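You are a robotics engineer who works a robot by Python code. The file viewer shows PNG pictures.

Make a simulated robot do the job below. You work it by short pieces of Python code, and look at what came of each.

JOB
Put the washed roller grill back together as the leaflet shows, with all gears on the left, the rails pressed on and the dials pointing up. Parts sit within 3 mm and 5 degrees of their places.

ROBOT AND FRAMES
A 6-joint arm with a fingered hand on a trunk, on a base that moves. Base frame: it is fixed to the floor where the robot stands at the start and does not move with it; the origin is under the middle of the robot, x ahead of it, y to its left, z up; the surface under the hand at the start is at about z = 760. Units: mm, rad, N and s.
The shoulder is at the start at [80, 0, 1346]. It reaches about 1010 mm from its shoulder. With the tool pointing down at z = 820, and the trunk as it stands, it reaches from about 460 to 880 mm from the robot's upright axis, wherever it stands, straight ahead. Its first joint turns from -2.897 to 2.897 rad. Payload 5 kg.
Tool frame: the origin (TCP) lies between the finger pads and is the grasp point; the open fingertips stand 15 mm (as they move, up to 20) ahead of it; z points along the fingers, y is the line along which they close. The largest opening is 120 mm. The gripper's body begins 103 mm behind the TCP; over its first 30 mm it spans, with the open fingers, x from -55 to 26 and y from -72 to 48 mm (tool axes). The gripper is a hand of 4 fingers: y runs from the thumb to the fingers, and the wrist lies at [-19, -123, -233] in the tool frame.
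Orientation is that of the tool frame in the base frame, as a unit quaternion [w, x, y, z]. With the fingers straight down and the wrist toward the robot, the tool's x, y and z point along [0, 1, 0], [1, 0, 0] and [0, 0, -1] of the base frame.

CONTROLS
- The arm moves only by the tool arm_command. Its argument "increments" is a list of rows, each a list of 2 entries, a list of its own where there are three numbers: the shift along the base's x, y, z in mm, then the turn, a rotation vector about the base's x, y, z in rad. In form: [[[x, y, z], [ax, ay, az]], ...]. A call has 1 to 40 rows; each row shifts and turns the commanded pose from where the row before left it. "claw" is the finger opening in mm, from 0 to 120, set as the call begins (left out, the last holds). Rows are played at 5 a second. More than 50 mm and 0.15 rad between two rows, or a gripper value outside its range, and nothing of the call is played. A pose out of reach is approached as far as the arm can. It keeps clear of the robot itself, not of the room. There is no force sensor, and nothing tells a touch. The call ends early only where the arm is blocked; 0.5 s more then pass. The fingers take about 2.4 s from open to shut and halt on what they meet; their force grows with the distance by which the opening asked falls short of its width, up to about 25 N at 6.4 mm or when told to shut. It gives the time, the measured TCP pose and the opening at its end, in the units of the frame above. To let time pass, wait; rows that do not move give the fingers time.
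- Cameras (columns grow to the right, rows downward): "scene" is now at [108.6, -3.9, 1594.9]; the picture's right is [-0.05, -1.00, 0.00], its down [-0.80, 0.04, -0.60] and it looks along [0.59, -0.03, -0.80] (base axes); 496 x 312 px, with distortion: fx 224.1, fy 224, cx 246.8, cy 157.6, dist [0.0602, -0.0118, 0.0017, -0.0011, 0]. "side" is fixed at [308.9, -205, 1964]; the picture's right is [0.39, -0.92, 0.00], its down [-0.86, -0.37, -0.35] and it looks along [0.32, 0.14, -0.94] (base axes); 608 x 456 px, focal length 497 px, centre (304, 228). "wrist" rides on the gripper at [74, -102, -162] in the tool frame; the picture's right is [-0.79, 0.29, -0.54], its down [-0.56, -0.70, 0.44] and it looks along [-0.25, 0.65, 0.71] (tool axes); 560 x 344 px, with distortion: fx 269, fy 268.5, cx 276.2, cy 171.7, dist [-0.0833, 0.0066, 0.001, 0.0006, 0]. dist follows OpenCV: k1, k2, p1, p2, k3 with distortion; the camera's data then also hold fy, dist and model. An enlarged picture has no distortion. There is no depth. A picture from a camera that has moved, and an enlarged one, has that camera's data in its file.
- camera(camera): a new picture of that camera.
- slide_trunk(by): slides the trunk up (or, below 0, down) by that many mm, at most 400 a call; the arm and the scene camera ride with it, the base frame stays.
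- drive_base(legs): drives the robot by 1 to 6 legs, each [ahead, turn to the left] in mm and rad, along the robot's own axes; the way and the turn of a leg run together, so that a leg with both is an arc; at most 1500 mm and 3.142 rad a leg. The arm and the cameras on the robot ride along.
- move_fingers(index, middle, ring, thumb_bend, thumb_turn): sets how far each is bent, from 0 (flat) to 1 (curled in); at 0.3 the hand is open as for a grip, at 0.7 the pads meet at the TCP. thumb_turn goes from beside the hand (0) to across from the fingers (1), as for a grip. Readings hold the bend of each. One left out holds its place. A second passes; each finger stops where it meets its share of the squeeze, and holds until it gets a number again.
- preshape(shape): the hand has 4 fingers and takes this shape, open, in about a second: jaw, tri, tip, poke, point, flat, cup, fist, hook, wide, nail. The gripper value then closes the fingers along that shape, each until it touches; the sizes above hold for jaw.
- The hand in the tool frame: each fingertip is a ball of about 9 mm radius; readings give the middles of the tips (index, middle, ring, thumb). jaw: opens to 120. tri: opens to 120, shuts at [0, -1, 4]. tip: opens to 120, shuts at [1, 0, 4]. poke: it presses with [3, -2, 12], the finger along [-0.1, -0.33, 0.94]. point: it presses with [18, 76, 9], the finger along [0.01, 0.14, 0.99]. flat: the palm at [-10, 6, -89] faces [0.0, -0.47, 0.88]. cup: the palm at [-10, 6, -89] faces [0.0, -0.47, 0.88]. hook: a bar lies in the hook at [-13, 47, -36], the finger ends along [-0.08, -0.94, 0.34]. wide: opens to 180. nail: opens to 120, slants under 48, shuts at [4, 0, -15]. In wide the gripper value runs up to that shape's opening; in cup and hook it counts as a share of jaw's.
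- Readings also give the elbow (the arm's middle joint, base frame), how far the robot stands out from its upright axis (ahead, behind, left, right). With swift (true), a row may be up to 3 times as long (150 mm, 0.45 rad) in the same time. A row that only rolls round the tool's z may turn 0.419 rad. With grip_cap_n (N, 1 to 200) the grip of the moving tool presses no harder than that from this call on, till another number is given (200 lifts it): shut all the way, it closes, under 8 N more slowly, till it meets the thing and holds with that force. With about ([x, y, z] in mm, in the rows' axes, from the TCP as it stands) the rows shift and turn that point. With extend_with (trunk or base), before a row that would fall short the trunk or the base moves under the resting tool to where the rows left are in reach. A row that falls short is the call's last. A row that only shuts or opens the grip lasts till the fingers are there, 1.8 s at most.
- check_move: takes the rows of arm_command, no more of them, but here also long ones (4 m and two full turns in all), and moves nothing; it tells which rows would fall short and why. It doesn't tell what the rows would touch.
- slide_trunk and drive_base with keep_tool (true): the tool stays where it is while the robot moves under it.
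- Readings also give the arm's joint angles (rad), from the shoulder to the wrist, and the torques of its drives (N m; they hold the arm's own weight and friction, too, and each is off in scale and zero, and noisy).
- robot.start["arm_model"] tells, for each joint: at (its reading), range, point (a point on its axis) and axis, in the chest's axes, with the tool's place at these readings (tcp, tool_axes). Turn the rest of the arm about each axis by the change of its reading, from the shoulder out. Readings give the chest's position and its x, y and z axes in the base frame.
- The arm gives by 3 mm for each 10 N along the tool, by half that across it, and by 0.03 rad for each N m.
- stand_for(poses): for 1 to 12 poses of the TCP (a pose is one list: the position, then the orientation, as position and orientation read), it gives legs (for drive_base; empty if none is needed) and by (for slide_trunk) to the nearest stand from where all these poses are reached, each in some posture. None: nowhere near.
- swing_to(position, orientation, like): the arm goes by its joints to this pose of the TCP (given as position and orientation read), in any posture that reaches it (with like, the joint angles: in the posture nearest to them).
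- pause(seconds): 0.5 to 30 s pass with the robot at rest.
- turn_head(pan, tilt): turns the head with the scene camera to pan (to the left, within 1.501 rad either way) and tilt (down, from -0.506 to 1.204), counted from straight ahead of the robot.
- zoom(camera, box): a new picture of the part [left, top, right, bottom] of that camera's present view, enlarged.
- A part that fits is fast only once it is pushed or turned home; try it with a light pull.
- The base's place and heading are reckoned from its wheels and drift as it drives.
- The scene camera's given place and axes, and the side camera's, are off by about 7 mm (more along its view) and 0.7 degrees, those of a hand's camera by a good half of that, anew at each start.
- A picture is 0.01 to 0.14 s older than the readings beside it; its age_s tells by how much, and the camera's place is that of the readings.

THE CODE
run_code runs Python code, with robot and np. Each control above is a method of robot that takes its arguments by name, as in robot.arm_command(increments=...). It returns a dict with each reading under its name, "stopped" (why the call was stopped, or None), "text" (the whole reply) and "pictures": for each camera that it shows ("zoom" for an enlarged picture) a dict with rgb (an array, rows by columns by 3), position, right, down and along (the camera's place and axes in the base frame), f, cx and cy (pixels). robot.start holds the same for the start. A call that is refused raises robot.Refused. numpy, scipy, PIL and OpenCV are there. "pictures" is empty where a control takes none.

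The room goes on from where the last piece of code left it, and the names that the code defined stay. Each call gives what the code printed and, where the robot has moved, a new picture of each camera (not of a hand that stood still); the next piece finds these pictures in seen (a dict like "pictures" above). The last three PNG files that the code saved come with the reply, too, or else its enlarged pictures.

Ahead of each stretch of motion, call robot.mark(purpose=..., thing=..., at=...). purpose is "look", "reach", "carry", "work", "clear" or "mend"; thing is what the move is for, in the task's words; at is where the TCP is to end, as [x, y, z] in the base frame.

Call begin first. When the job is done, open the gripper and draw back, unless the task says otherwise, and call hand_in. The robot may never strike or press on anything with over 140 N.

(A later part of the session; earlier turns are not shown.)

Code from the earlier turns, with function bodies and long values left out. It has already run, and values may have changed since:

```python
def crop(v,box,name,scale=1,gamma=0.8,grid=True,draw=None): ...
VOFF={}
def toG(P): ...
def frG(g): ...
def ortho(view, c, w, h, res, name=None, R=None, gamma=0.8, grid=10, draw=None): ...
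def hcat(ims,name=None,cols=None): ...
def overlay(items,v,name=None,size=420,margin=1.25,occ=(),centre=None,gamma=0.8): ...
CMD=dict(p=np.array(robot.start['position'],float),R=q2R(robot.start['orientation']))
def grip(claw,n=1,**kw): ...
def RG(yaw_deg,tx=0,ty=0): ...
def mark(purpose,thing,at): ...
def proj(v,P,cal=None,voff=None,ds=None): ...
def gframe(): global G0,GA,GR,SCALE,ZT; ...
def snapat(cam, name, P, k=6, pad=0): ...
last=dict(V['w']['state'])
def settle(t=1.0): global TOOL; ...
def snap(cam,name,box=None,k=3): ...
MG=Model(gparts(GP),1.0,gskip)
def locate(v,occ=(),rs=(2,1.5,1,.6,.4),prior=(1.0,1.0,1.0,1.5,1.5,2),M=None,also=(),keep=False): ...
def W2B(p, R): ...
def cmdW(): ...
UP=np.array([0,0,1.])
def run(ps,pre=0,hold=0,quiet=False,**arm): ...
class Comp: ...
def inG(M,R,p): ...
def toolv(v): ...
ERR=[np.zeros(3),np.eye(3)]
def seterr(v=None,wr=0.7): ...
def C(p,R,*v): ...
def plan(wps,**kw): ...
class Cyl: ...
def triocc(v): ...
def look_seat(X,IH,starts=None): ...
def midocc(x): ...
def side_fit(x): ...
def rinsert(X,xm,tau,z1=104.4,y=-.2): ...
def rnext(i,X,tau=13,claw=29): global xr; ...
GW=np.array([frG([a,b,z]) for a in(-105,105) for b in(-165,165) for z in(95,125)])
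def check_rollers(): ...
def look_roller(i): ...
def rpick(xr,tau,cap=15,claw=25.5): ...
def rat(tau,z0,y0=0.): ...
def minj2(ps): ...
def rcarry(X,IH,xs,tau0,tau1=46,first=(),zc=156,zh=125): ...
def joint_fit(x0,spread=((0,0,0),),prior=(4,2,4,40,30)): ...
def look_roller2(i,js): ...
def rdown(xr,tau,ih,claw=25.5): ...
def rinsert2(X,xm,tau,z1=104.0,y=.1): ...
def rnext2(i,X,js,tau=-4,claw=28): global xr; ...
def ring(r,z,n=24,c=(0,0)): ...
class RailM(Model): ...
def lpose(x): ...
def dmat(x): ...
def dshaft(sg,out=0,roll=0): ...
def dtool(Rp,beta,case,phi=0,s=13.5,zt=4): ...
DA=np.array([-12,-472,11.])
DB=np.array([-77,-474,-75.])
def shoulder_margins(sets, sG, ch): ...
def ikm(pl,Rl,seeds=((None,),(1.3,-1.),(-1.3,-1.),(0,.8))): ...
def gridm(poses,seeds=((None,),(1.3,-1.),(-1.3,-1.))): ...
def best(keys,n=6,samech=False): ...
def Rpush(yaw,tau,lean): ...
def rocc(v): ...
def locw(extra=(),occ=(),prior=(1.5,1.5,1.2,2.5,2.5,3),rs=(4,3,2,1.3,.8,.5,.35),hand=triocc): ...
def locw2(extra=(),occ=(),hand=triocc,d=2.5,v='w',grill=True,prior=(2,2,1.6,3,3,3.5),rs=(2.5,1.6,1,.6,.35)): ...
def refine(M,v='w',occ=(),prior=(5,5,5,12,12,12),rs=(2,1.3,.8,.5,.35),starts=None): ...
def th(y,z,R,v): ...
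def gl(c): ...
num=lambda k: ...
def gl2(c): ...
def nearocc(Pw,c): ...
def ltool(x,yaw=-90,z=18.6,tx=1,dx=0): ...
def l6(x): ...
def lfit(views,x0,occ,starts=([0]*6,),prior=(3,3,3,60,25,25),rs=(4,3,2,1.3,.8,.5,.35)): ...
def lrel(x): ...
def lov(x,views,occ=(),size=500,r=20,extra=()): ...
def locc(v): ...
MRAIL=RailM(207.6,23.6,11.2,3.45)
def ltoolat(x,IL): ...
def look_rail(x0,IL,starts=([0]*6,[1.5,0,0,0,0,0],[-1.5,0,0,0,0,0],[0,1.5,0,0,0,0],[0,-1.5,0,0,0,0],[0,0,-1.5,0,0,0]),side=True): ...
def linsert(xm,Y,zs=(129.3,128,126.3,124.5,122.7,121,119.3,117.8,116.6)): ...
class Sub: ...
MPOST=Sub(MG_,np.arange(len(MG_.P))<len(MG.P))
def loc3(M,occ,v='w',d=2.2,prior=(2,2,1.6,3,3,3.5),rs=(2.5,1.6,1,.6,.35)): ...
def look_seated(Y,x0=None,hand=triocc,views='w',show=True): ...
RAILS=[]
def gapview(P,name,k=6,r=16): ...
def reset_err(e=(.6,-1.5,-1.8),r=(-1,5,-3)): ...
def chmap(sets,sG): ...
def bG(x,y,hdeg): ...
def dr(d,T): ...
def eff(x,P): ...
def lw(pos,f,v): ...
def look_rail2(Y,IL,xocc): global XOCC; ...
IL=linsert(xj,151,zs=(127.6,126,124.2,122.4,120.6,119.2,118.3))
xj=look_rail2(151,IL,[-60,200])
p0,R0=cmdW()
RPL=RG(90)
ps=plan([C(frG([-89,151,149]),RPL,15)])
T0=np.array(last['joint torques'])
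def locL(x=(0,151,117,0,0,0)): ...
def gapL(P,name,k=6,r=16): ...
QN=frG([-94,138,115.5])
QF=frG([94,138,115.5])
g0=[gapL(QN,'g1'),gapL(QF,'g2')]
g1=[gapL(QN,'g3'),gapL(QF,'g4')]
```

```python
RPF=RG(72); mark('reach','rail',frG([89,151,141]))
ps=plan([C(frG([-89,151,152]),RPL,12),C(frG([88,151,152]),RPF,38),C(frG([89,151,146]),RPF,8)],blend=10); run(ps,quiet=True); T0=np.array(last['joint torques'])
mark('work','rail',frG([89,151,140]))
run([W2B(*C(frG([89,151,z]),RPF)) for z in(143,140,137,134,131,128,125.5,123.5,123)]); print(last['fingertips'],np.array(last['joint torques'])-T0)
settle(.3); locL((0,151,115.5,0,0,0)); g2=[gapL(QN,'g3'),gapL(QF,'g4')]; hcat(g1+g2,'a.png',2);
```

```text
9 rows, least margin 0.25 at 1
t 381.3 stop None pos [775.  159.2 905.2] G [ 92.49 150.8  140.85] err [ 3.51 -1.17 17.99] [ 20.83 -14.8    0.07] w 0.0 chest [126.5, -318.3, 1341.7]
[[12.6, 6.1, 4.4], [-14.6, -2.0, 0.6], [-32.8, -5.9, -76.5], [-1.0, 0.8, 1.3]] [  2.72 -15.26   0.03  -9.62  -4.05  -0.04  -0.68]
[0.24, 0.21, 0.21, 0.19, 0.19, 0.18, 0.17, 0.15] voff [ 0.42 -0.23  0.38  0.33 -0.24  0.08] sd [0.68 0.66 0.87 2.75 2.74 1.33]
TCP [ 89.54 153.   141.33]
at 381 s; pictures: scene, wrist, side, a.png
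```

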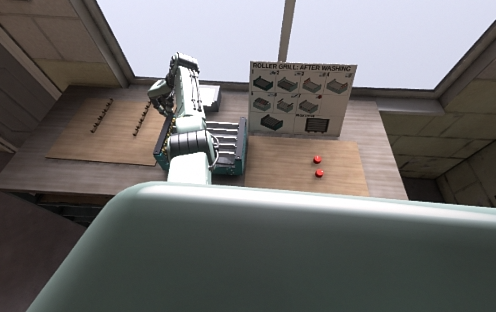

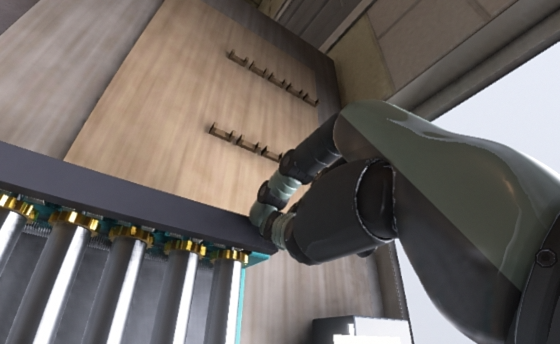

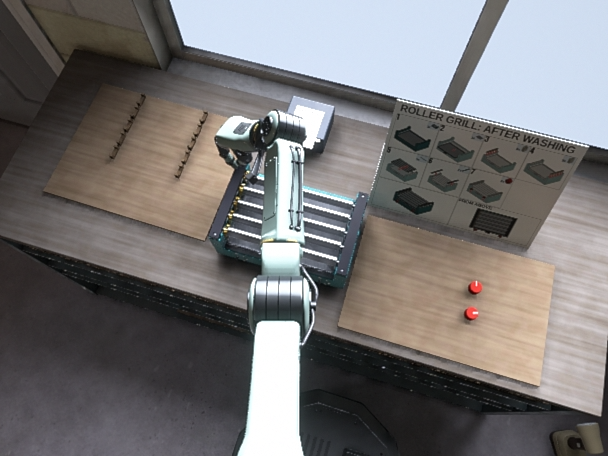

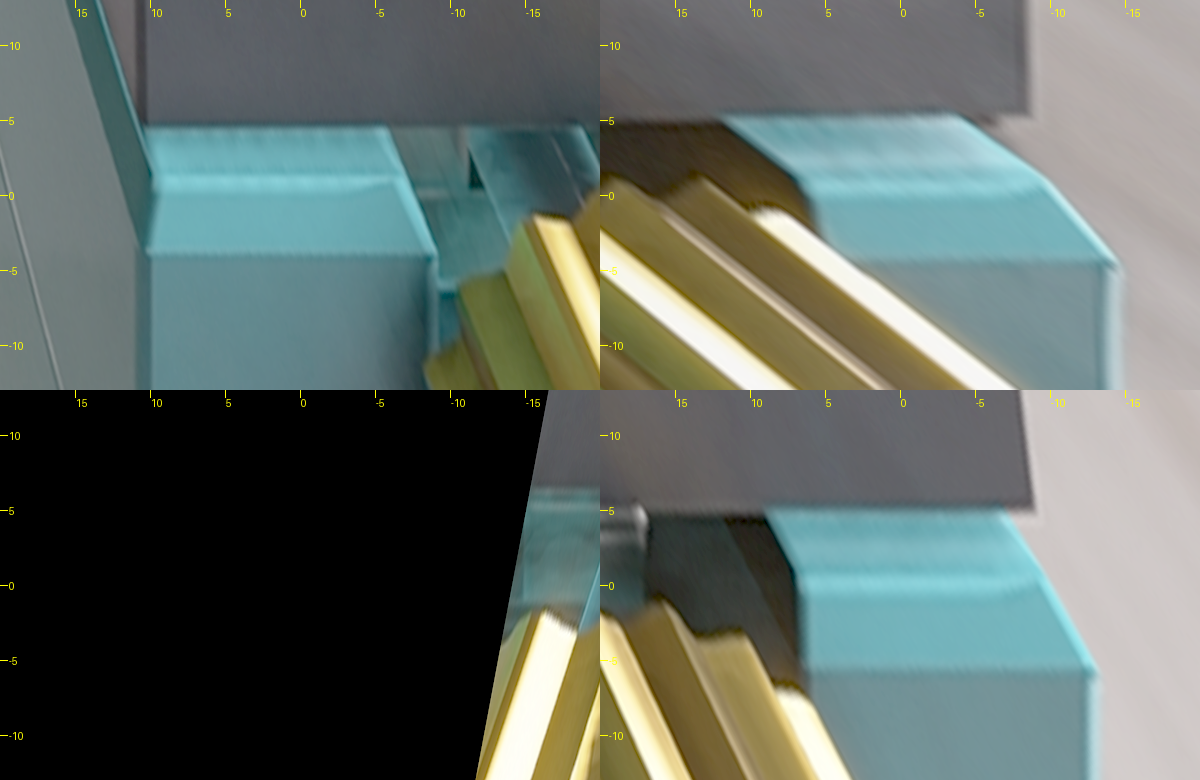

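```python
snapat('side','d',frG([[a_,151+b_,125] for a_ in(-125,125) for b_ in(-30,30)]),6,3); VOFF['d']=VOFF['dB'].copy(); XOCC=[10,200]
x=lfit(['w','d'],[0,151,116.5,0,0,0],[locc],starts=[[0]*6,[0,0,1,-40,10,0],[0,0,1,40,10,0],[0,0,0,-40,0,0]],prior=(.7,.7,2,50,20,6),rs=(1.5,1,.7,.5,.35)); R,p=l6(x); print(toG(np.array([[95,0,0],[-95,0,0]])@R.T+p).round(2).tolist())
hcat([overlay([(MRAIL,R,p),(MPOST,GR,G0)],'w',size=900,margin=1,centre=frG([[110,130,110],[110,165,128],[-40,130,110],[-40,165,128]]),occ=[triocc('w'),(MRAIL,R,p)],gamma=.55),overlay([(MRAIL,R,p),(MPOST,GR,G0)],'d',size=900,margin=1,centre=frG([[-115,130,110],[-60,172,128]]),occ=[(MRAIL,R,p)],gamma=.55)],'a.png',2);
```

```text
[0.48, 0.48, 0.47, 0.47] x [  0.14 151.04 116.51 -52.15   7.41   0.45] sd [ 0.33  0.3   0.66 10.9   8.28  3.41]
[[95.14, 151.06, 115.8], [-94.85, 151.01, 117.21]]
at 381 s; pictures: a.png
```

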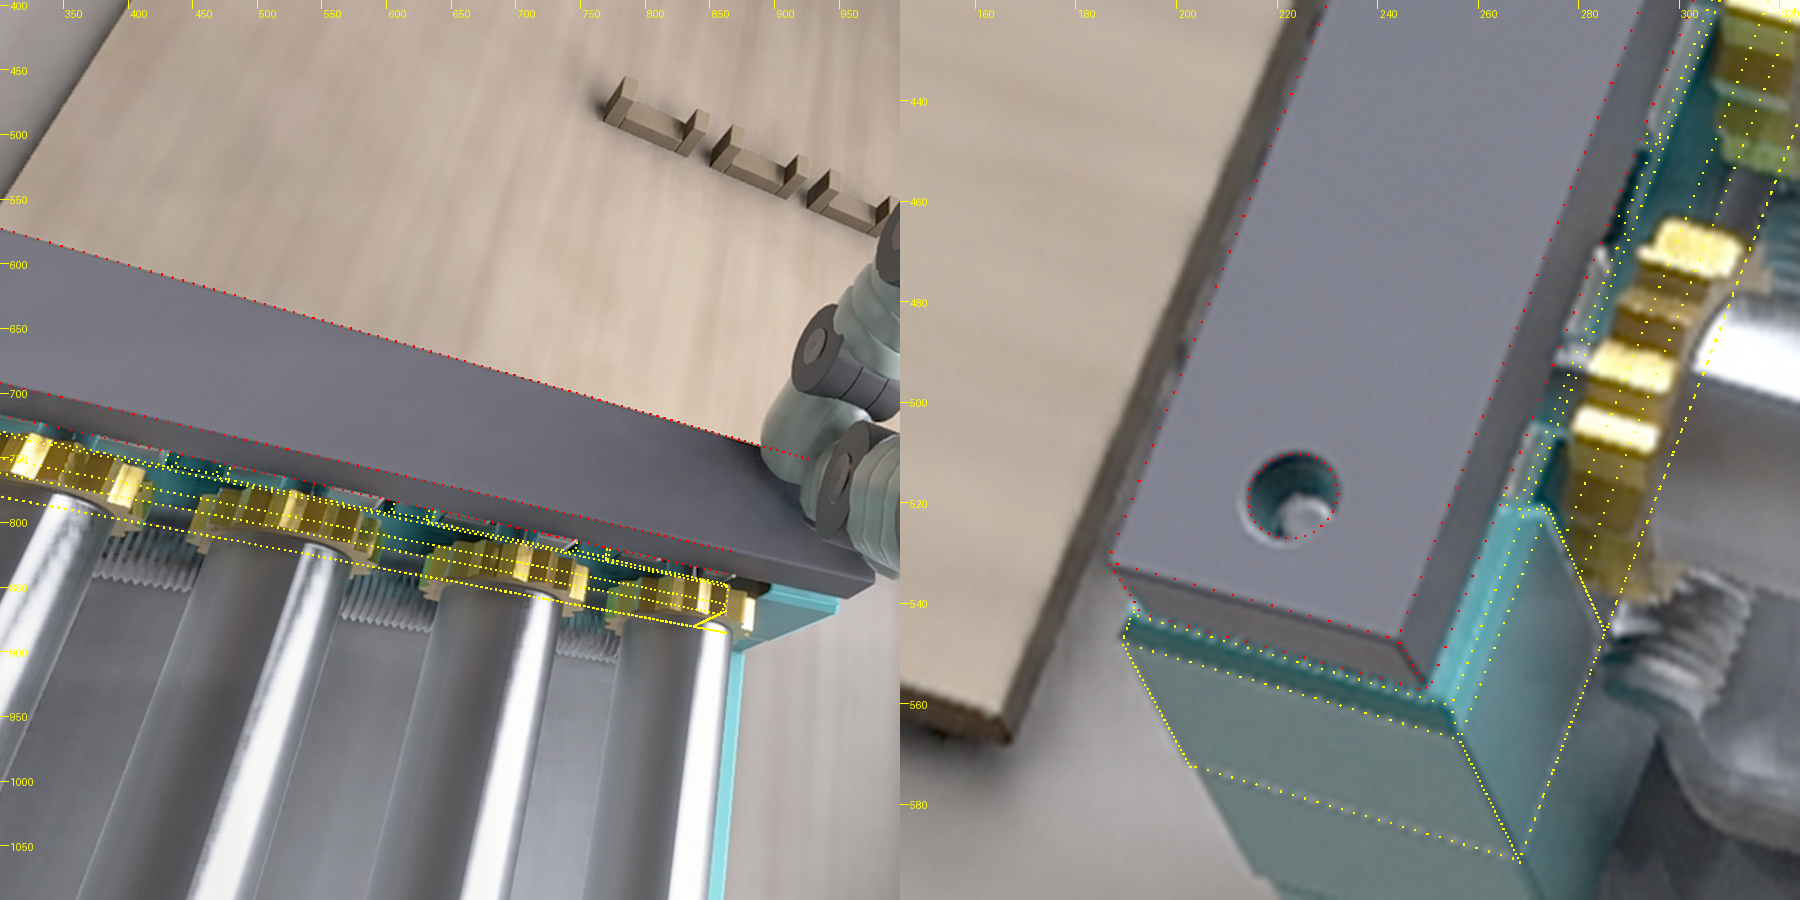

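```python
mark('reach','rail',frG([0,151,141]))
ps=plan([C(frG([88,151,152]),RPF,12),C(frG([2,149.5,152]),RPL,30),C(frG([0,149.5,146]),RPL,8)],blend=10); run(ps,quiet=True); T0=np.array(last['joint torques'])
settle(.3); locL((0,151,117,0,0,0)); g1=[gapL(QN,'g3'),gapL(QF,'g4')]
mark('work','rail',frG([0,151,140]))
run([W2B(*C(frG([0,149.5,z]),RPL)) for z in(143,140,137,134,131,128,125.5,123.5,123)]); print(last['fingertips'],np.array(last['joint torques'])-T0)
settle(.3); locL((0,151,115.5,0,0,0)); g2=[gapL(QN,'g3'),gapL(QF,'g4')]; hcat(g1+g2,'a.png',2)
snapat('side','d',frG([[a_,151+b_,125] for a_ in(-125,125) for b_ in(-30,30)]),6,3); VOFF['d']=VOFF['dB'].copy(); XOCC=[-50,200]
x=lfit(['w','d'],[0,151,116,0,0,0],[locc],starts=[[0]*6,[0,0,1,-40,10,0],[0,0,1,40,-10,0],[0,0,0,-40,0,0]],prior=(.7,.7,2,50,20,6),rs=(1.5,1,.7,.5,.35)); R,p=l6(x); print(toG(np.array([[95,0,0],[-95,0,0]])@R.T+p).round(2).tolist())
```

```text
7 rows, least margin 0.37 at 5
[0.33, 0.32, 0.31, 0.29, 0.28, 0.25, 0.24, 0.17] voff [ 0.19  0.26  0.91  1.13 -0.33 -0.55] sd [0.63 0.59 0.44 2.58 2.31 1.1 ]
TCP [ -0.31 148.7  147.08]
t 385.1 stop None pos [686.  148.8 905.3] G [  2.89 149.84 140.95] err [ 2.86 -0.77 18.09] [23.62 -7.91 -1.8 ] w 0.0 chest [126.9, -319.1, 1341.5]
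[[12.8, 5.7, 4.5], [-14.6, -2.0, 0.6], [-32.8, -5.9, -76.5], [0.4, 2.1, 1.5]] [  1.56 -16.66  -0.32  -9.42  -4.36   0.09  -0.73]
[0.29, 0.27, 0.26, 0.26, 0.25, 0.25, 0.24, 0.19] voff [ 0.76  0.62  0.04  1.07 -0.24 -0.04] sd [0.64 0.55 0.44 2.52 2.34 1.22]
TCP [  0.24 150.92 141.91]
[0.38, 0.37, 0.36, 0.34] x [ -0.05 151.   116.3   17.76  -1.32  -2.87] sd [0.16 0.21 0.29 9.14 2.45 1.55]
[[94.95, 150.73, 116.42], [-95.05, 151.27, 116.18]]
at 385 s; pictures: scene, wrist, side, a.png
```

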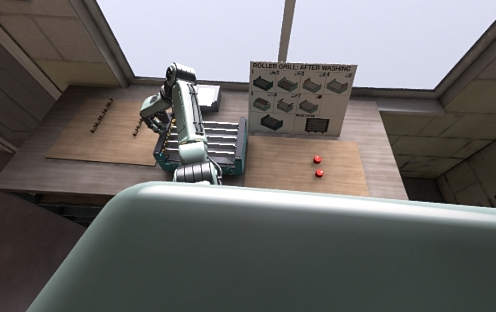

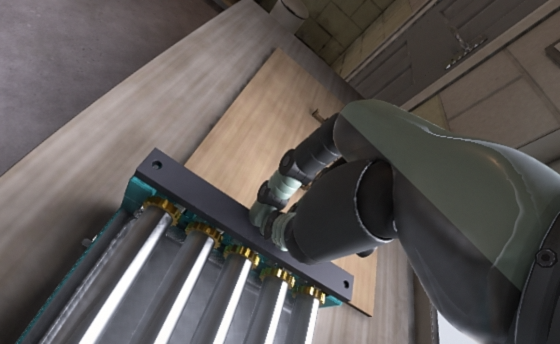

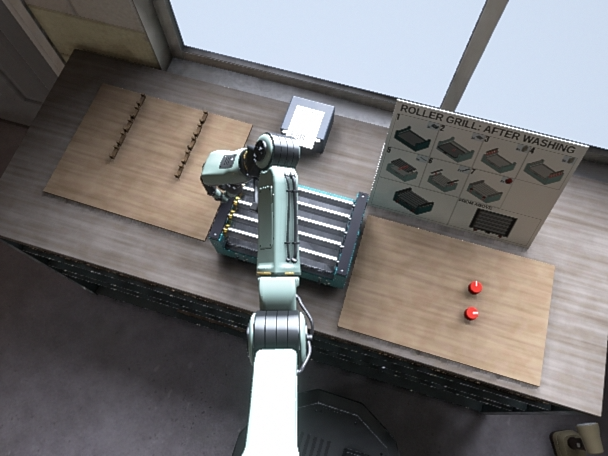

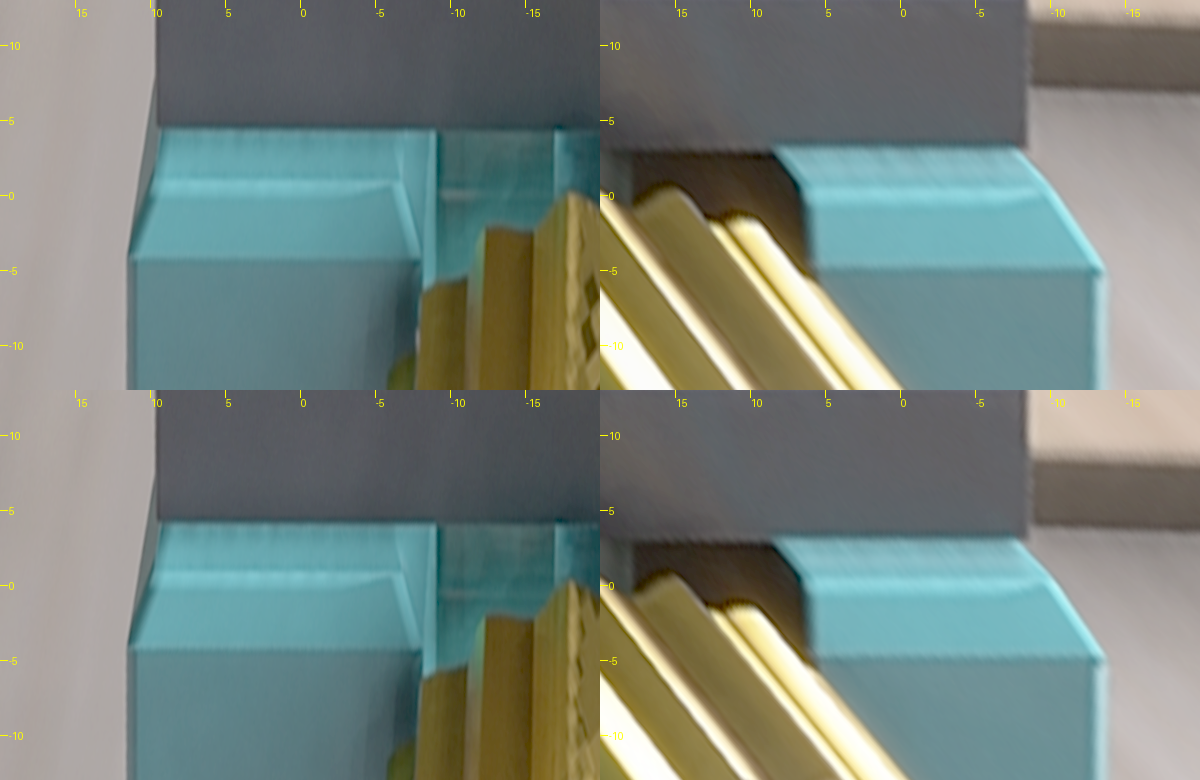

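```python
mark('reach','rail',frG([-18,151,130])); ERR[0]=GR@np.array([3.,-2.7,.8])
ps=plan([C(frG([-1,149.5,148]),RPL,12),C(frG([-8,151,151]),RPL,10)],blend=4); run(ps,quiet=True)
run([W2B(*C(frG([x_,151,z]),RPL)) for x_,z in((-12,151.5),(-16,151.5),(-18,150),(-18,145),(-18,138),(-18,132.5),(-18,130))],claw=34); print(last['fingertips'])
mark('work','rail',frG([-18,151,134]))
grip(0,4,grip_cap_n=9); T0=np.array(last['joint torques'])
settle(.3); locL((0,151,115.5,0,0,0)); g1=[gapL(QN,'g3'),gapL(QF,'g4')]
run([(CMD['p']+z*UP,CMD['R']) for z in(1.7,3.7,5.2)]); print(last['fingertips'],np.array(last['joint torques'])-T0)
settle(.3); locL((0,151,115.5,0,0,0)); g2=[gapL(QN,'g3'),gapL(QF,'g4')]; hcat(g1+g2,'a.png',2);
```

```text
4 rows, least margin 0.35 at 3
t 388.0 stop None pos [669.8 145.4 894.2] G [-13.58 148.16 129.85] err [ 5.25 -4.33  0.65] [ 5.54 -6.88 -3.73] w 31.5 chest [130.7, -315.4, 1341.2]
[[12.2, 26.2, 5.5], [-12.2, 26.8, 5.4], [-33.1, -8.1, -65.2], [0.2, -27.0, 3.3]]
t 389.8 stop None pos [669.8 145.4 894.1] G [-13.58 148.16 129.75] err [ 5.25 -4.33  0.55] [ 7.53 -6.77 -3.74] w 20.6 chest [130.7, -315.4, 1341.2]
[[11.1, 19.1, 5.8], [-11.1, 19.0, 3.9], [-33.0, -7.8, -75.8], [0.1, -19.2, 2.8]] [0.63, 0.63, 1.0, 0.63, 1.0]
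[0.34, 0.33, 0.33, 0.33, 0.31, 0.3, 0.29, 0.24] voff [ 0.17  0.1  -0.85  0.05  0.26 -0.35] sd [0.59 0.56 0.54 2.5  2.36 1.26]
TCP [-17.41 151.02 129.29]
t 391.0 stop None pos [668.6 147.7 899.6] G [-14.53 150.58 135.25] err [ 4.05 -2.03  0.85] [ 5.54 -6.88 -3.73] w 19.8 chest [130.8, -315.3, 1341.3]
[[11.1, 19.1, 5.8], [-11.1, 19.0, 3.9], [-33.3, -5.9, -77.8], [0.1, -19.2, 2.8]] [-0.11 -0.67 -0.11  0.33  0.08  0.14 -0.1 ]
[0.35, 0.32, 0.29, 0.29, 0.29, 0.26, 0.26, 0.25] voff [-0.04  0.33  0.71  0.44 -0.94  2.08] sd [0.6  0.54 0.5  2.51 2.32 1.23]
TCP [-17.12 152.01 135.7 ]
at 391 s; pictures: scene, wrist, side, a.png
```

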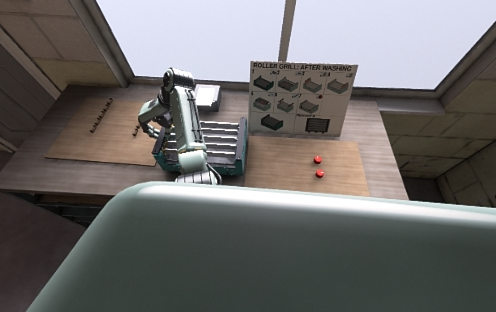

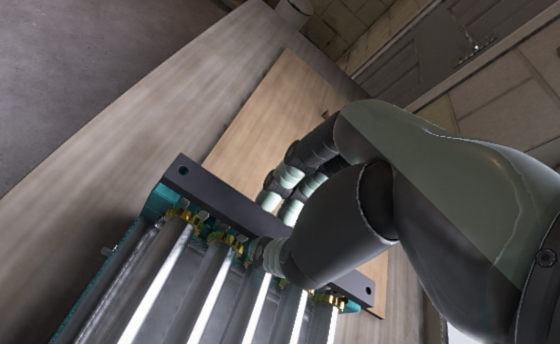

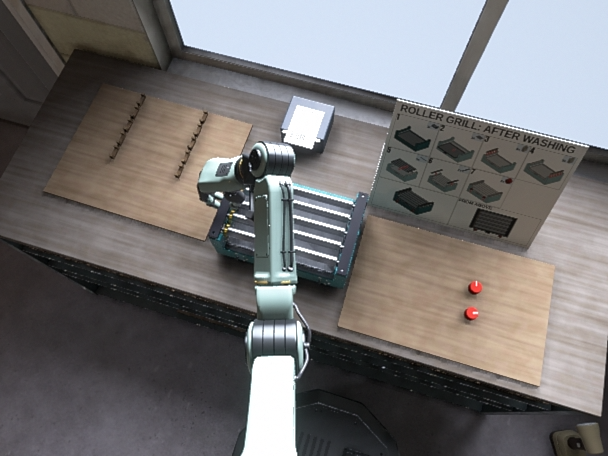

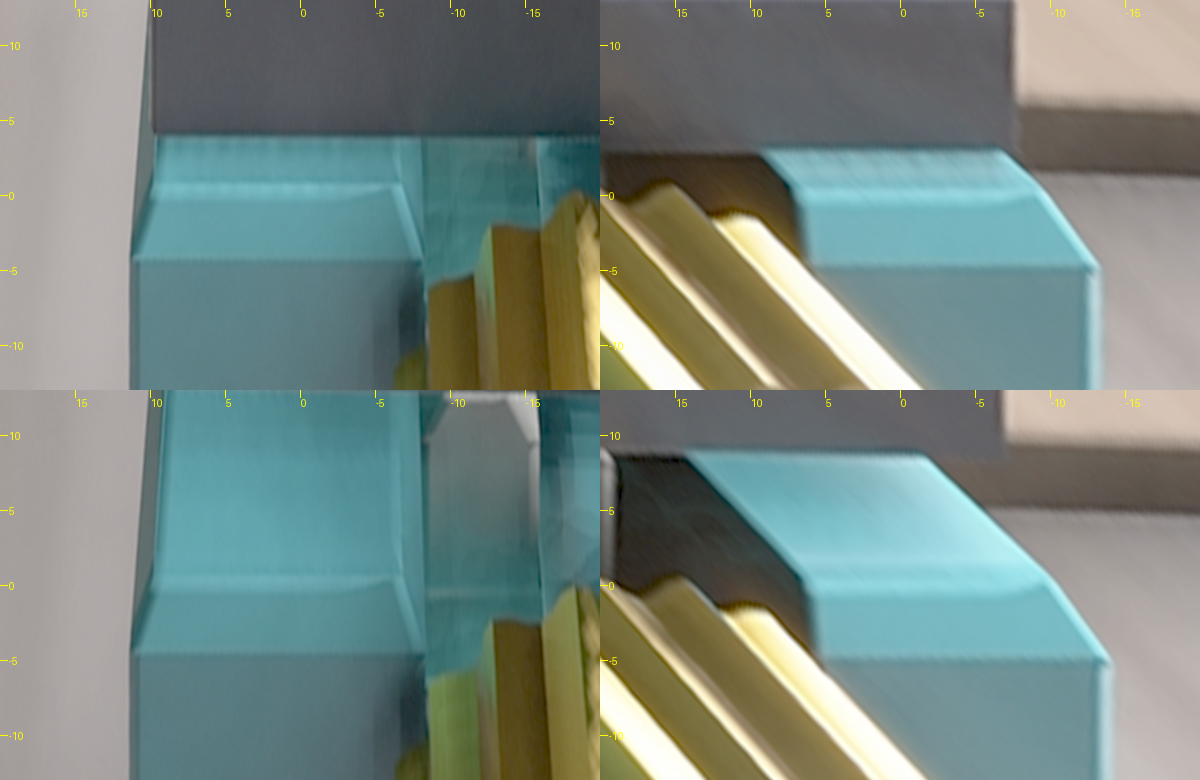

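```python
mark('mend','rail',frG([-18,151,129]))
run([(CMD['p']-z*UP,CMD['R']) for z in(1.5,3.3,4.6)],claw=0,grip_cap_n=20); print(last['fingertips'],np.array(last['joint torques'])-T0)
settle(.3); locL((0,151,116.5,0,0,0)); g3=[gapL(QN,'g3'),gapL(QF,'g4')]; hcat(g1+g3,'a.png',2);
```

```text
t 392.1 stop None pos [669.  148.  894.4] G [-14.1  150.83 130.05] err [ 4.45 -1.73  0.25] [ 7.53 -6.77 -3.74] w 18.5 chest [130.6, -315.6, 1341.2]
[[10.8, 17.5, 5.4], [-11.1, 19.0, 3.9], [-34.4, -5.6, -77.2], [0.1, -19.2, 2.8]] [-0.39 -1.    0.09 -0.24  0.05 -0.04 -0.04]
[0.34, 0.34, 0.34, 0.33, 0.33, 0.32, 0.31, 0.24] voff [-0.37  0.17  0.27  0.11  0.27 -0.02] sd [0.61 0.53 0.5  2.51 2.35 1.25]
TCP [-17.86 151.41 131.35]
at 392 s; pictures: scene, wrist, side, a.png
```

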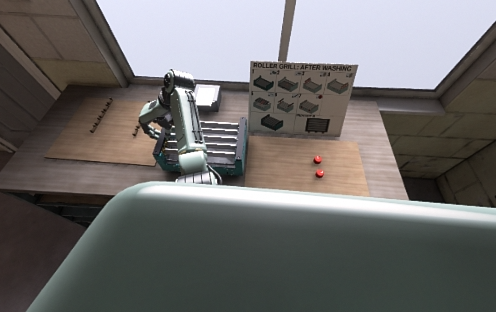

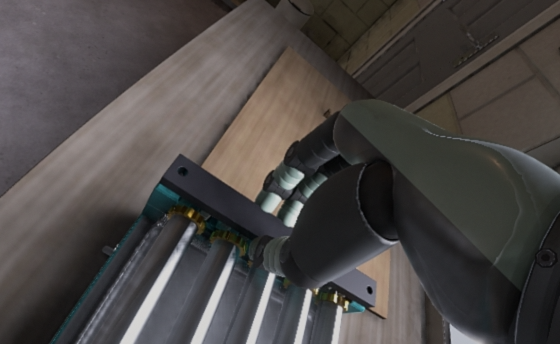

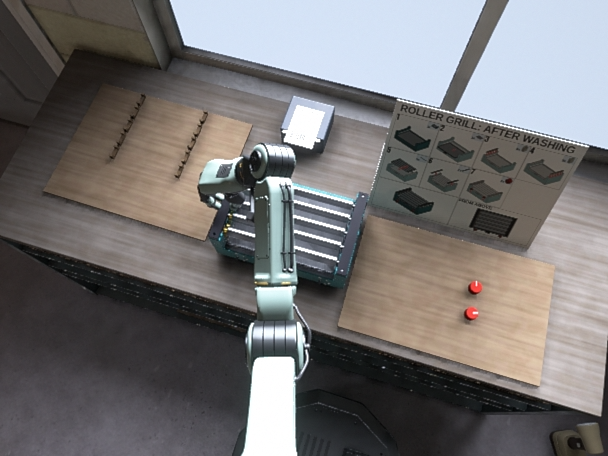

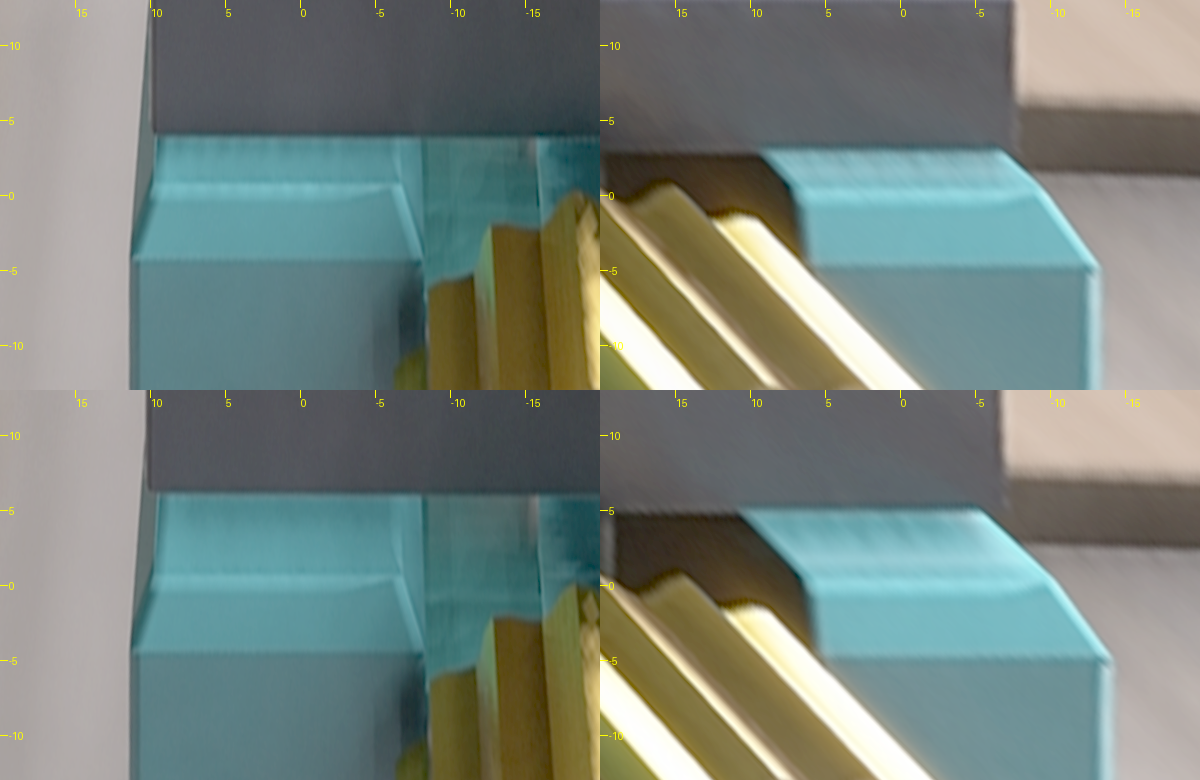

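```python
T1=np.array(last['joint torques'])
run([(CMD['p']-z*UP,CMD['R']) for z in(1.5,3,4)]); print(last['fingertips'],np.array(last['joint torques'])-T1)
settle(.3); locL((0,151,116,0,0,0)); g4=[gapL(QN,'g3'),gapL(QF,'g4')]; hcat(g1+g4,'a.png',2);
```

```text
t 392.8 stop None pos [668.2 146.3 893.6] G [-15.08 149.23 129.25] err [ 3.65 -3.43  3.45] [ 7.64 -8.77 -3.74] w 18.5 chest [129.6, -316.0, 1341.6]
[[10.8, 17.5, 5.4], [-11.1, 19.0, 3.9], [-34.4, -5.6, -77.2], [0.1, -19.2, 2.8]] [-0.09 -2.45 -0.11 -1.4  -0.32  0.14  0.02]
[0.42, 0.42, 0.41, 0.39, 0.39, 0.37, 0.34, 0.23] voff [-0.26 -0.12  0.17  0.02 -0.18  1.14] sd [0.57 0.57 0.5  2.61 2.28 1.15]
TCP [-17.51 150.95 129.72]
at 393 s; pictures: scene, wrist, side, a.png
```

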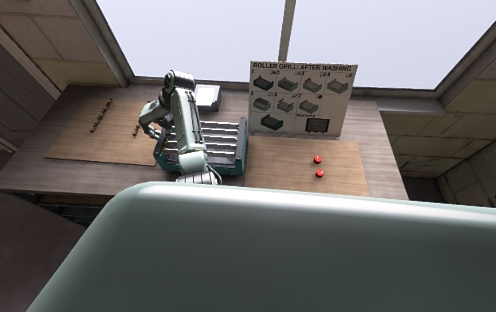

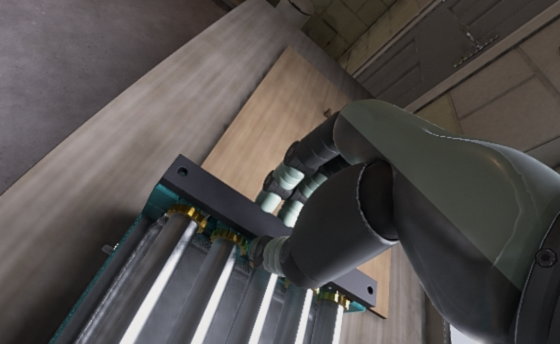

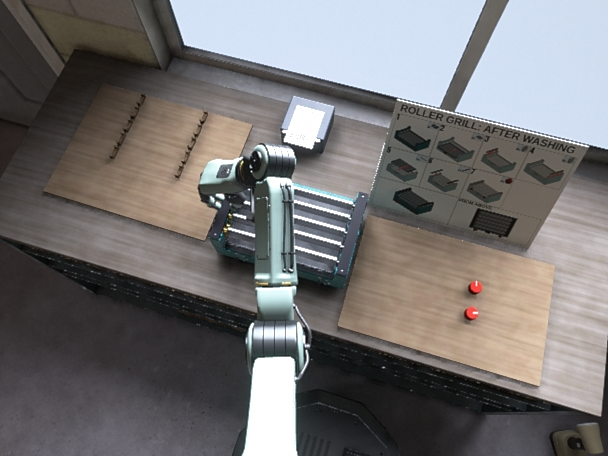

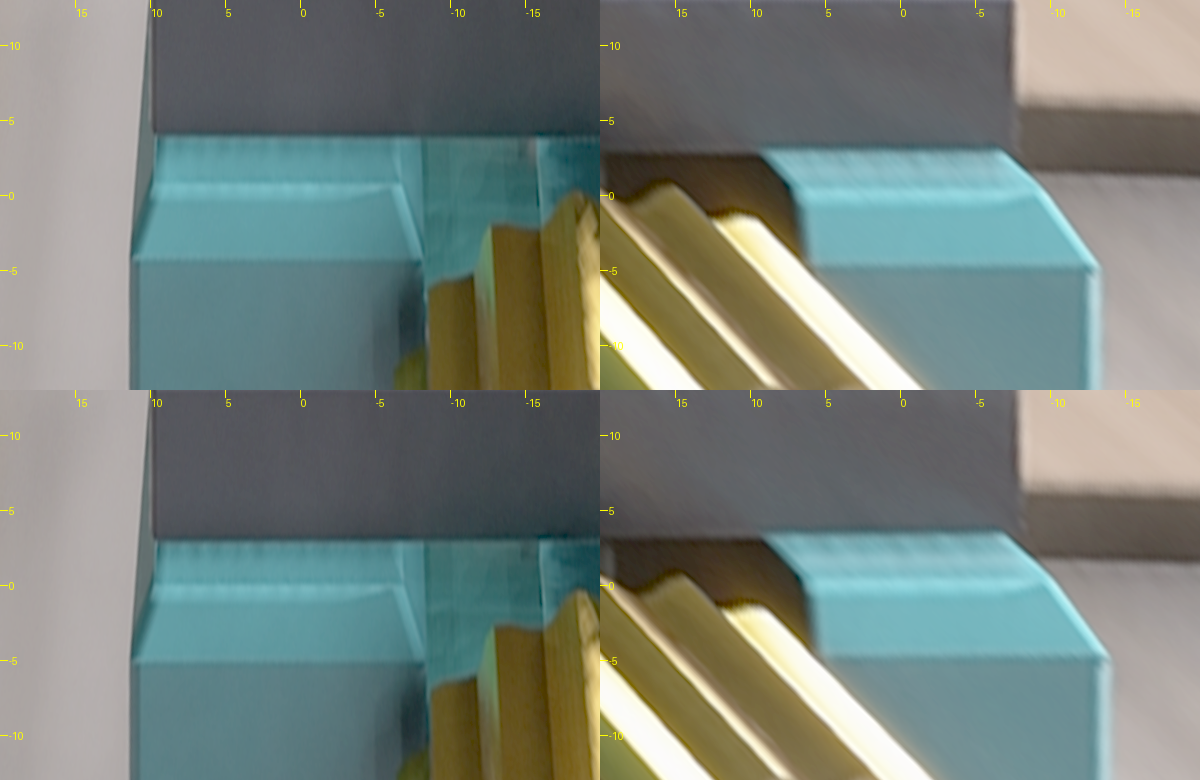

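```python
mark('work','rail',frG([-18,151,128]))
run([(CMD['p']-z*UP+GR@[0,-z*.08,0],CMD['R']) for z in(1,4,7.5,11,14,16,16.5)],claw=0,grip_cap_n=25); print(last['fingertips'],np.array(last['joint torques'])-T1)
settle(.3); locL((0,151,115.5,0,0,0)); g5=[gapL(QN,'g3'),gapL(QF,'g4')]; hcat(g1+g5,'a.png',2);
```

```text
t 394.5 stop None pos [668.3 145.9 891.9] G [-15.02 148.82 127.55] err [ 3.61 -2.52 18.25] [ 13.95 -14.44  -5.75] w 19.5 chest [125.2, -317.8, 1341.2]
[[10.8, 17.5, 5.4], [-11.7, 19.3, 3.0], [-34.4, -5.6, -77.2], [0.7, -18.4, 2.7]] [  1.38 -17.2   -0.18 -11.09  -3.88  -0.15  -0.67]
[0.37, 0.37, 0.36, 0.36, 0.35, 0.35, 0.27, 0.27] voff [-0.11  0.34  0.78  0.22 -0.34  1.66] sd [0.57 0.58 0.51 2.66 2.32 1.23]
TCP [-17.47 150.34 128.  ]
at 395 s; pictures: scene, wrist, side, a.png
```

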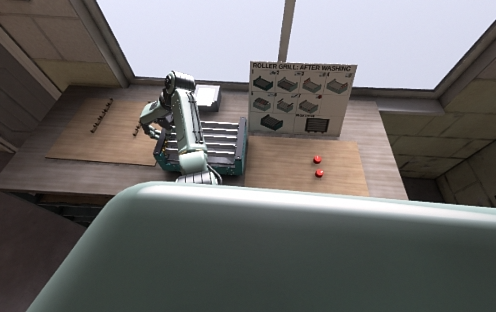

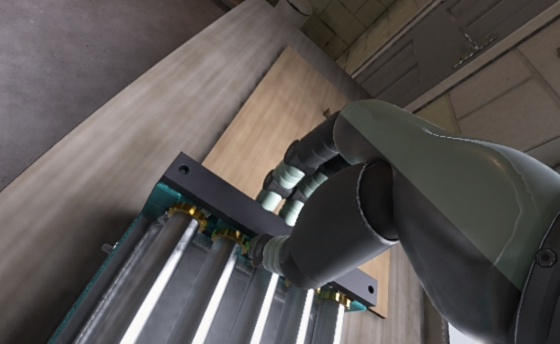

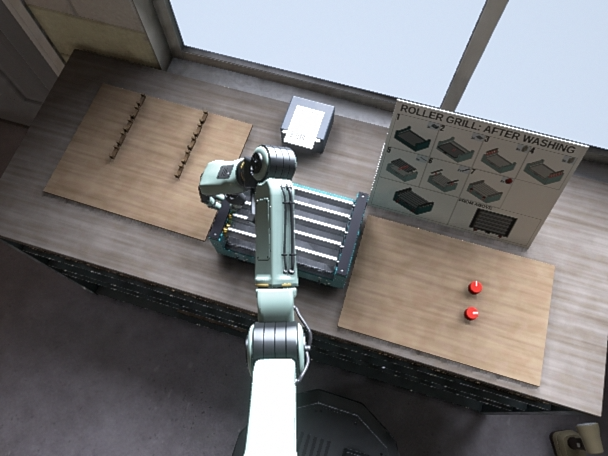

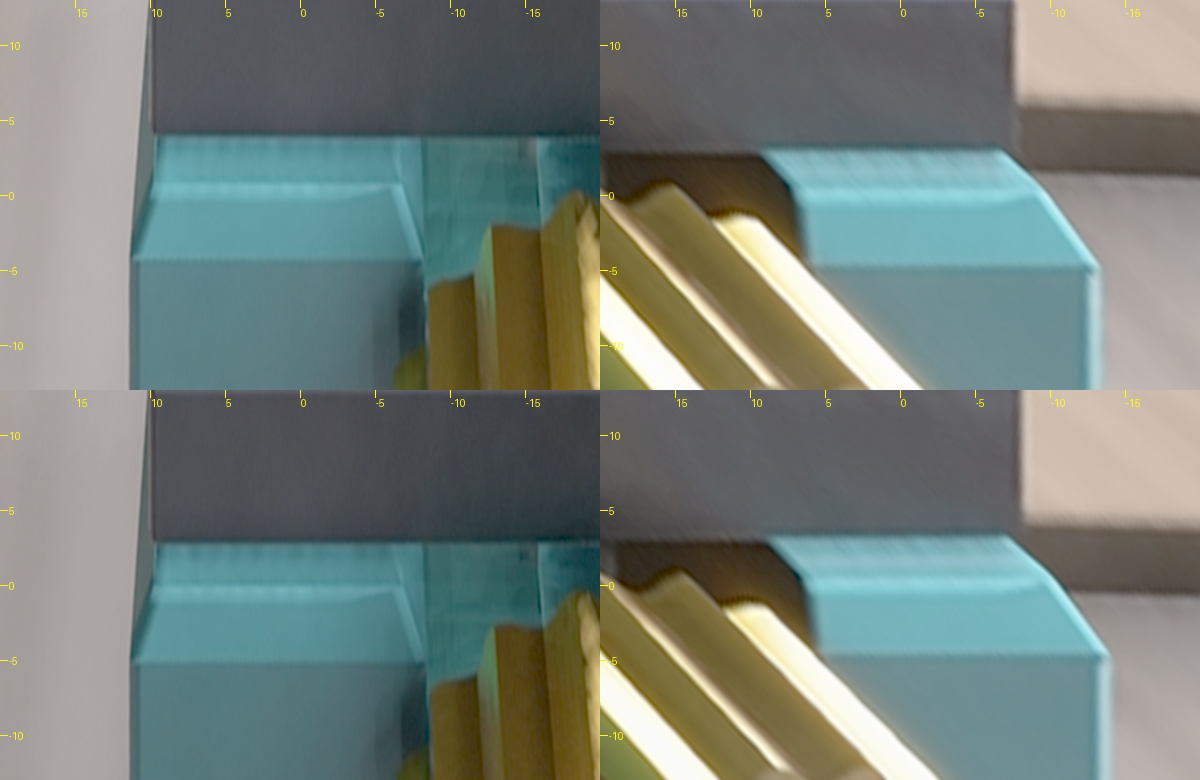

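```python
run([(CMD['p']+z*UP+GR@[0,z*.07,0],CMD['R']) for z in(4,9,14,17,18.5,19)],claw=0,grip_cap_n=12); print(last['fingertips'],np.array(last['joint torques'])-T1)
settle(.3); locL((0,151,115.5,0,0,0)); print('err',(toolv('w')[1]-cmdW()[0])@GR); g6=[gapL(QN,'g3'),gapL(QF,'g4')]; hcat(g5+g6,'a.png',2);
```

```text
t 396.0 stop None pos [669.2 145.8 893.4] G [-14.13 148.62 129.05] err [ 4.65 -3.94  0.75] [ 7.53 -6.77 -3.74] w 19.3 chest [129.4, -316.6, 1341.0]
[[10.8, 17.5, 5.4], [-11.0, 18.9, 4.0], [-34.4, -5.6, -77.2], [-0.4, -19.1, 3.8]] [ 0.21  0.18  0.09 -0.46 -0.32  0.15 -0.03]
[0.35, 0.35, 0.35, 0.33, 0.33, 0.32, 0.22, 0.17] voff [ 0.13 -2.44 -0.01 -0.97 -0.77  1.14] sd [0.59 0.55 0.52 2.59 2.33 1.27]
TCP [-17.45 151.01 129.53]
err [ 3.55 -2.7   1.23]
at 396 s; pictures: scene, wrist, side, a.png
```

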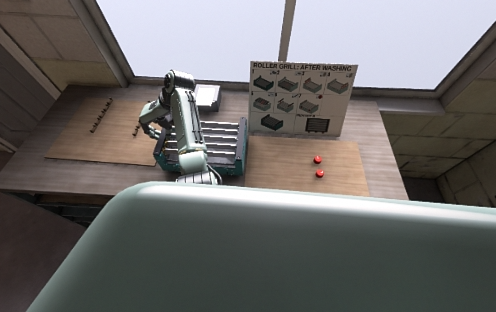

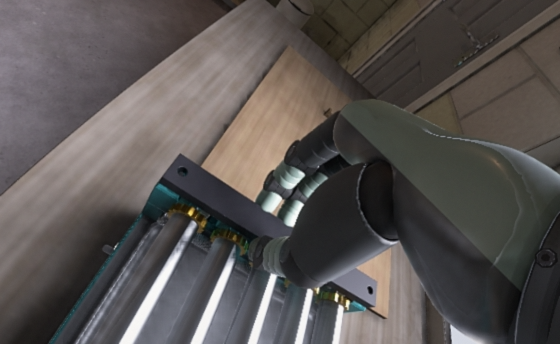

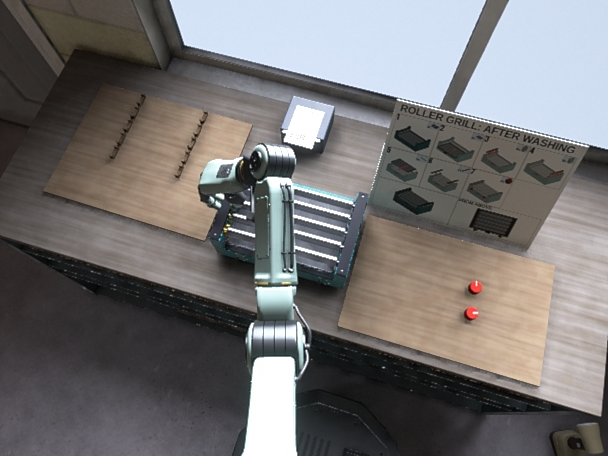

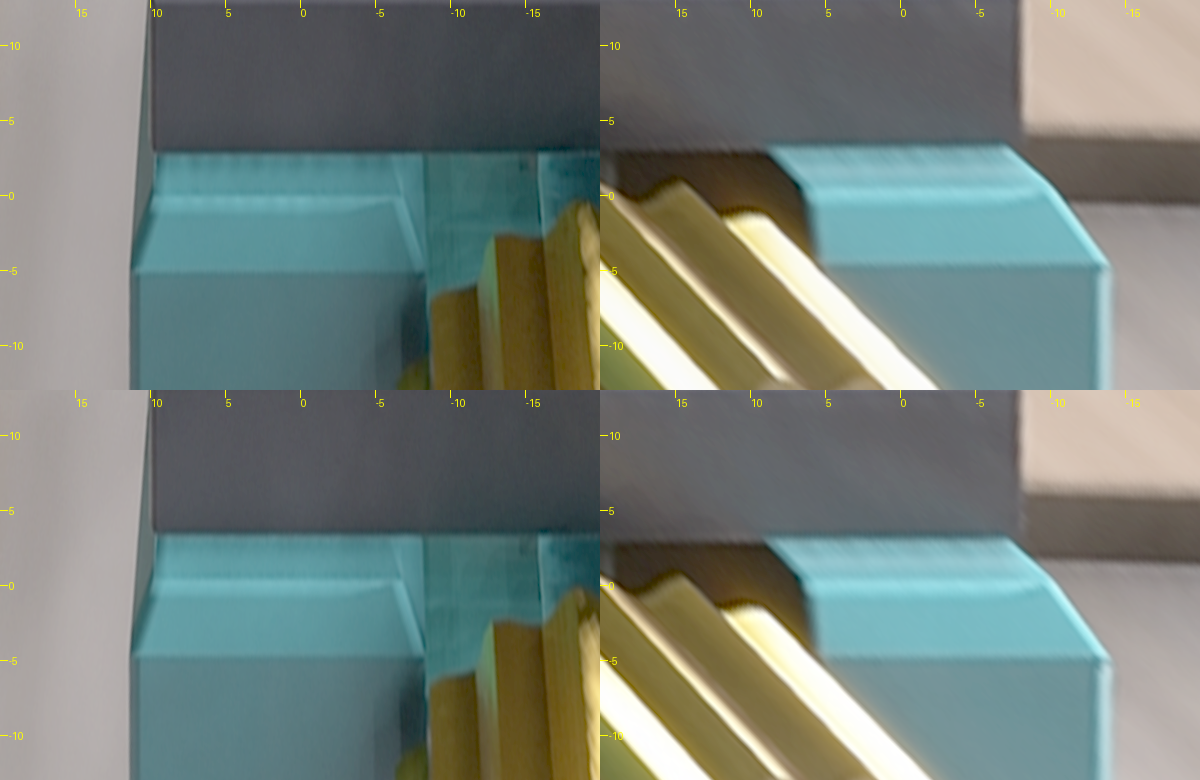

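```python
run([(CMD['p']+z*UP,CMD['R']) for z in(1.2,2.5)]); print(last['fingertips'],np.array(last['joint torques'])-T1)
settle(.3); locL((0,151,115.5,0,0,0)); print('err',(toolv('w')[1]-cmdW()[0])@GR); g7=[gapL(QN,'g3'),gapL(QF,'g4')]; hcat(g6+g7,'a.png',2);
```

```text
t 396.7 stop None pos [669.3 145.8 893.9] G [-14.04 148.61 129.55] err [ 4.75 -3.94 -1.25] [ 5.54 -6.88 -3.73] w 18.9 chest [129.9, -316.2, 1341.0]
[[10.9, 19.1, 4.7], [-11.0, 18.9, 4.0], [-34.4, -5.6, -77.2], [-0.4, -19.1, 3.8]] [0.44 2.53 0.01 1.61 0.31 0.22 0.13]
[0.39, 0.37, 0.37, 0.36, 0.36, 0.35, 0.33, 0.3] voff [ 0.5  -0.25  0.22 -0.05 -0.89  1.94] sd [0.58 0.58 0.51 2.63 2.34 1.18]
TCP [-17.41 150.9  130.  ]
err [ 3.59 -2.81 -0.8 ]
at 397 s; pictures: scene, wrist, side, a.png
```

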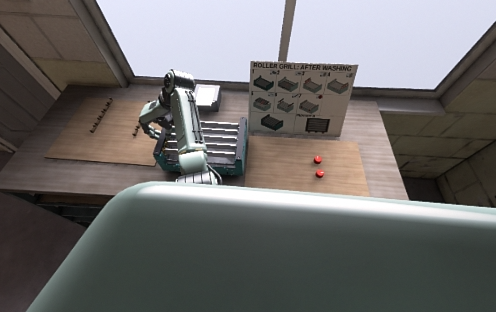

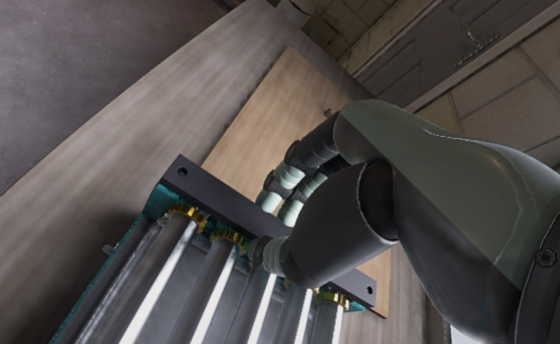

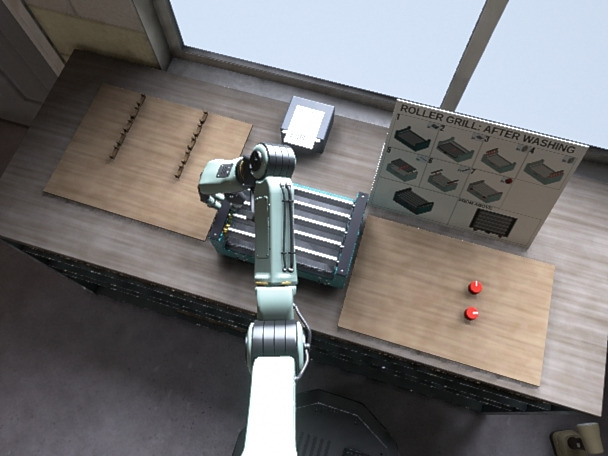

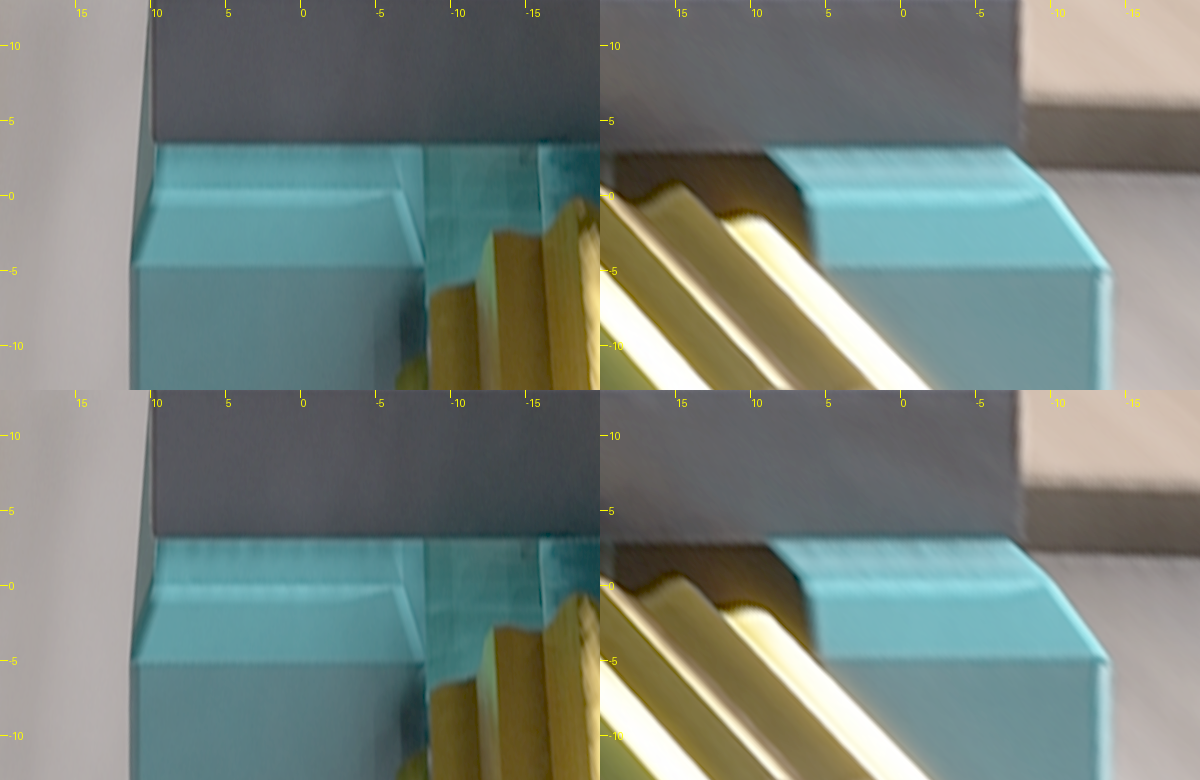

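```python
RAILS.append(np.array([0,151,115.5,0,0,0.]))
PD=frG([[x_,y_,z_] for x_ in(-100,10) for y_ in(-450,-495) for z_ in(4,25)])
snapat('side','d',PD,6,3); VOFF['d']=VOFF['dB'].copy(); snapat('scene','s',np.r_[PD,GW],6,3); VOFF['s']=np.zeros(6)
locate('s',M=Comp([(MG,np.eye(3),np.zeros(3)),inG(MRAIL,*l6(RAILS[0]))]),occ=rocc('s')+[lambda Pw,c: toG(Pw)[:,1]>0])
ims=[]
for v in 'ds':
    for D in(DA,DB):
        u=proj(v,frG([D[0],D[1],14])); h=60 if v=='d' else 36; ims.append(crop(v,[u[0]-h,u[1]-h,u[0]+h,u[1]+h],None,300/h,gamma=.9))
hcat(ims,'a.png',2);
```

```text
med 0.05 n 410 q 0.23 sd [0.82 0.76 0.93 1.05 0.94 0.98]
s voff [-0.07  0.18  0.02  0.18  0.1   0.22]
at 397 s; pictures: a.png
```

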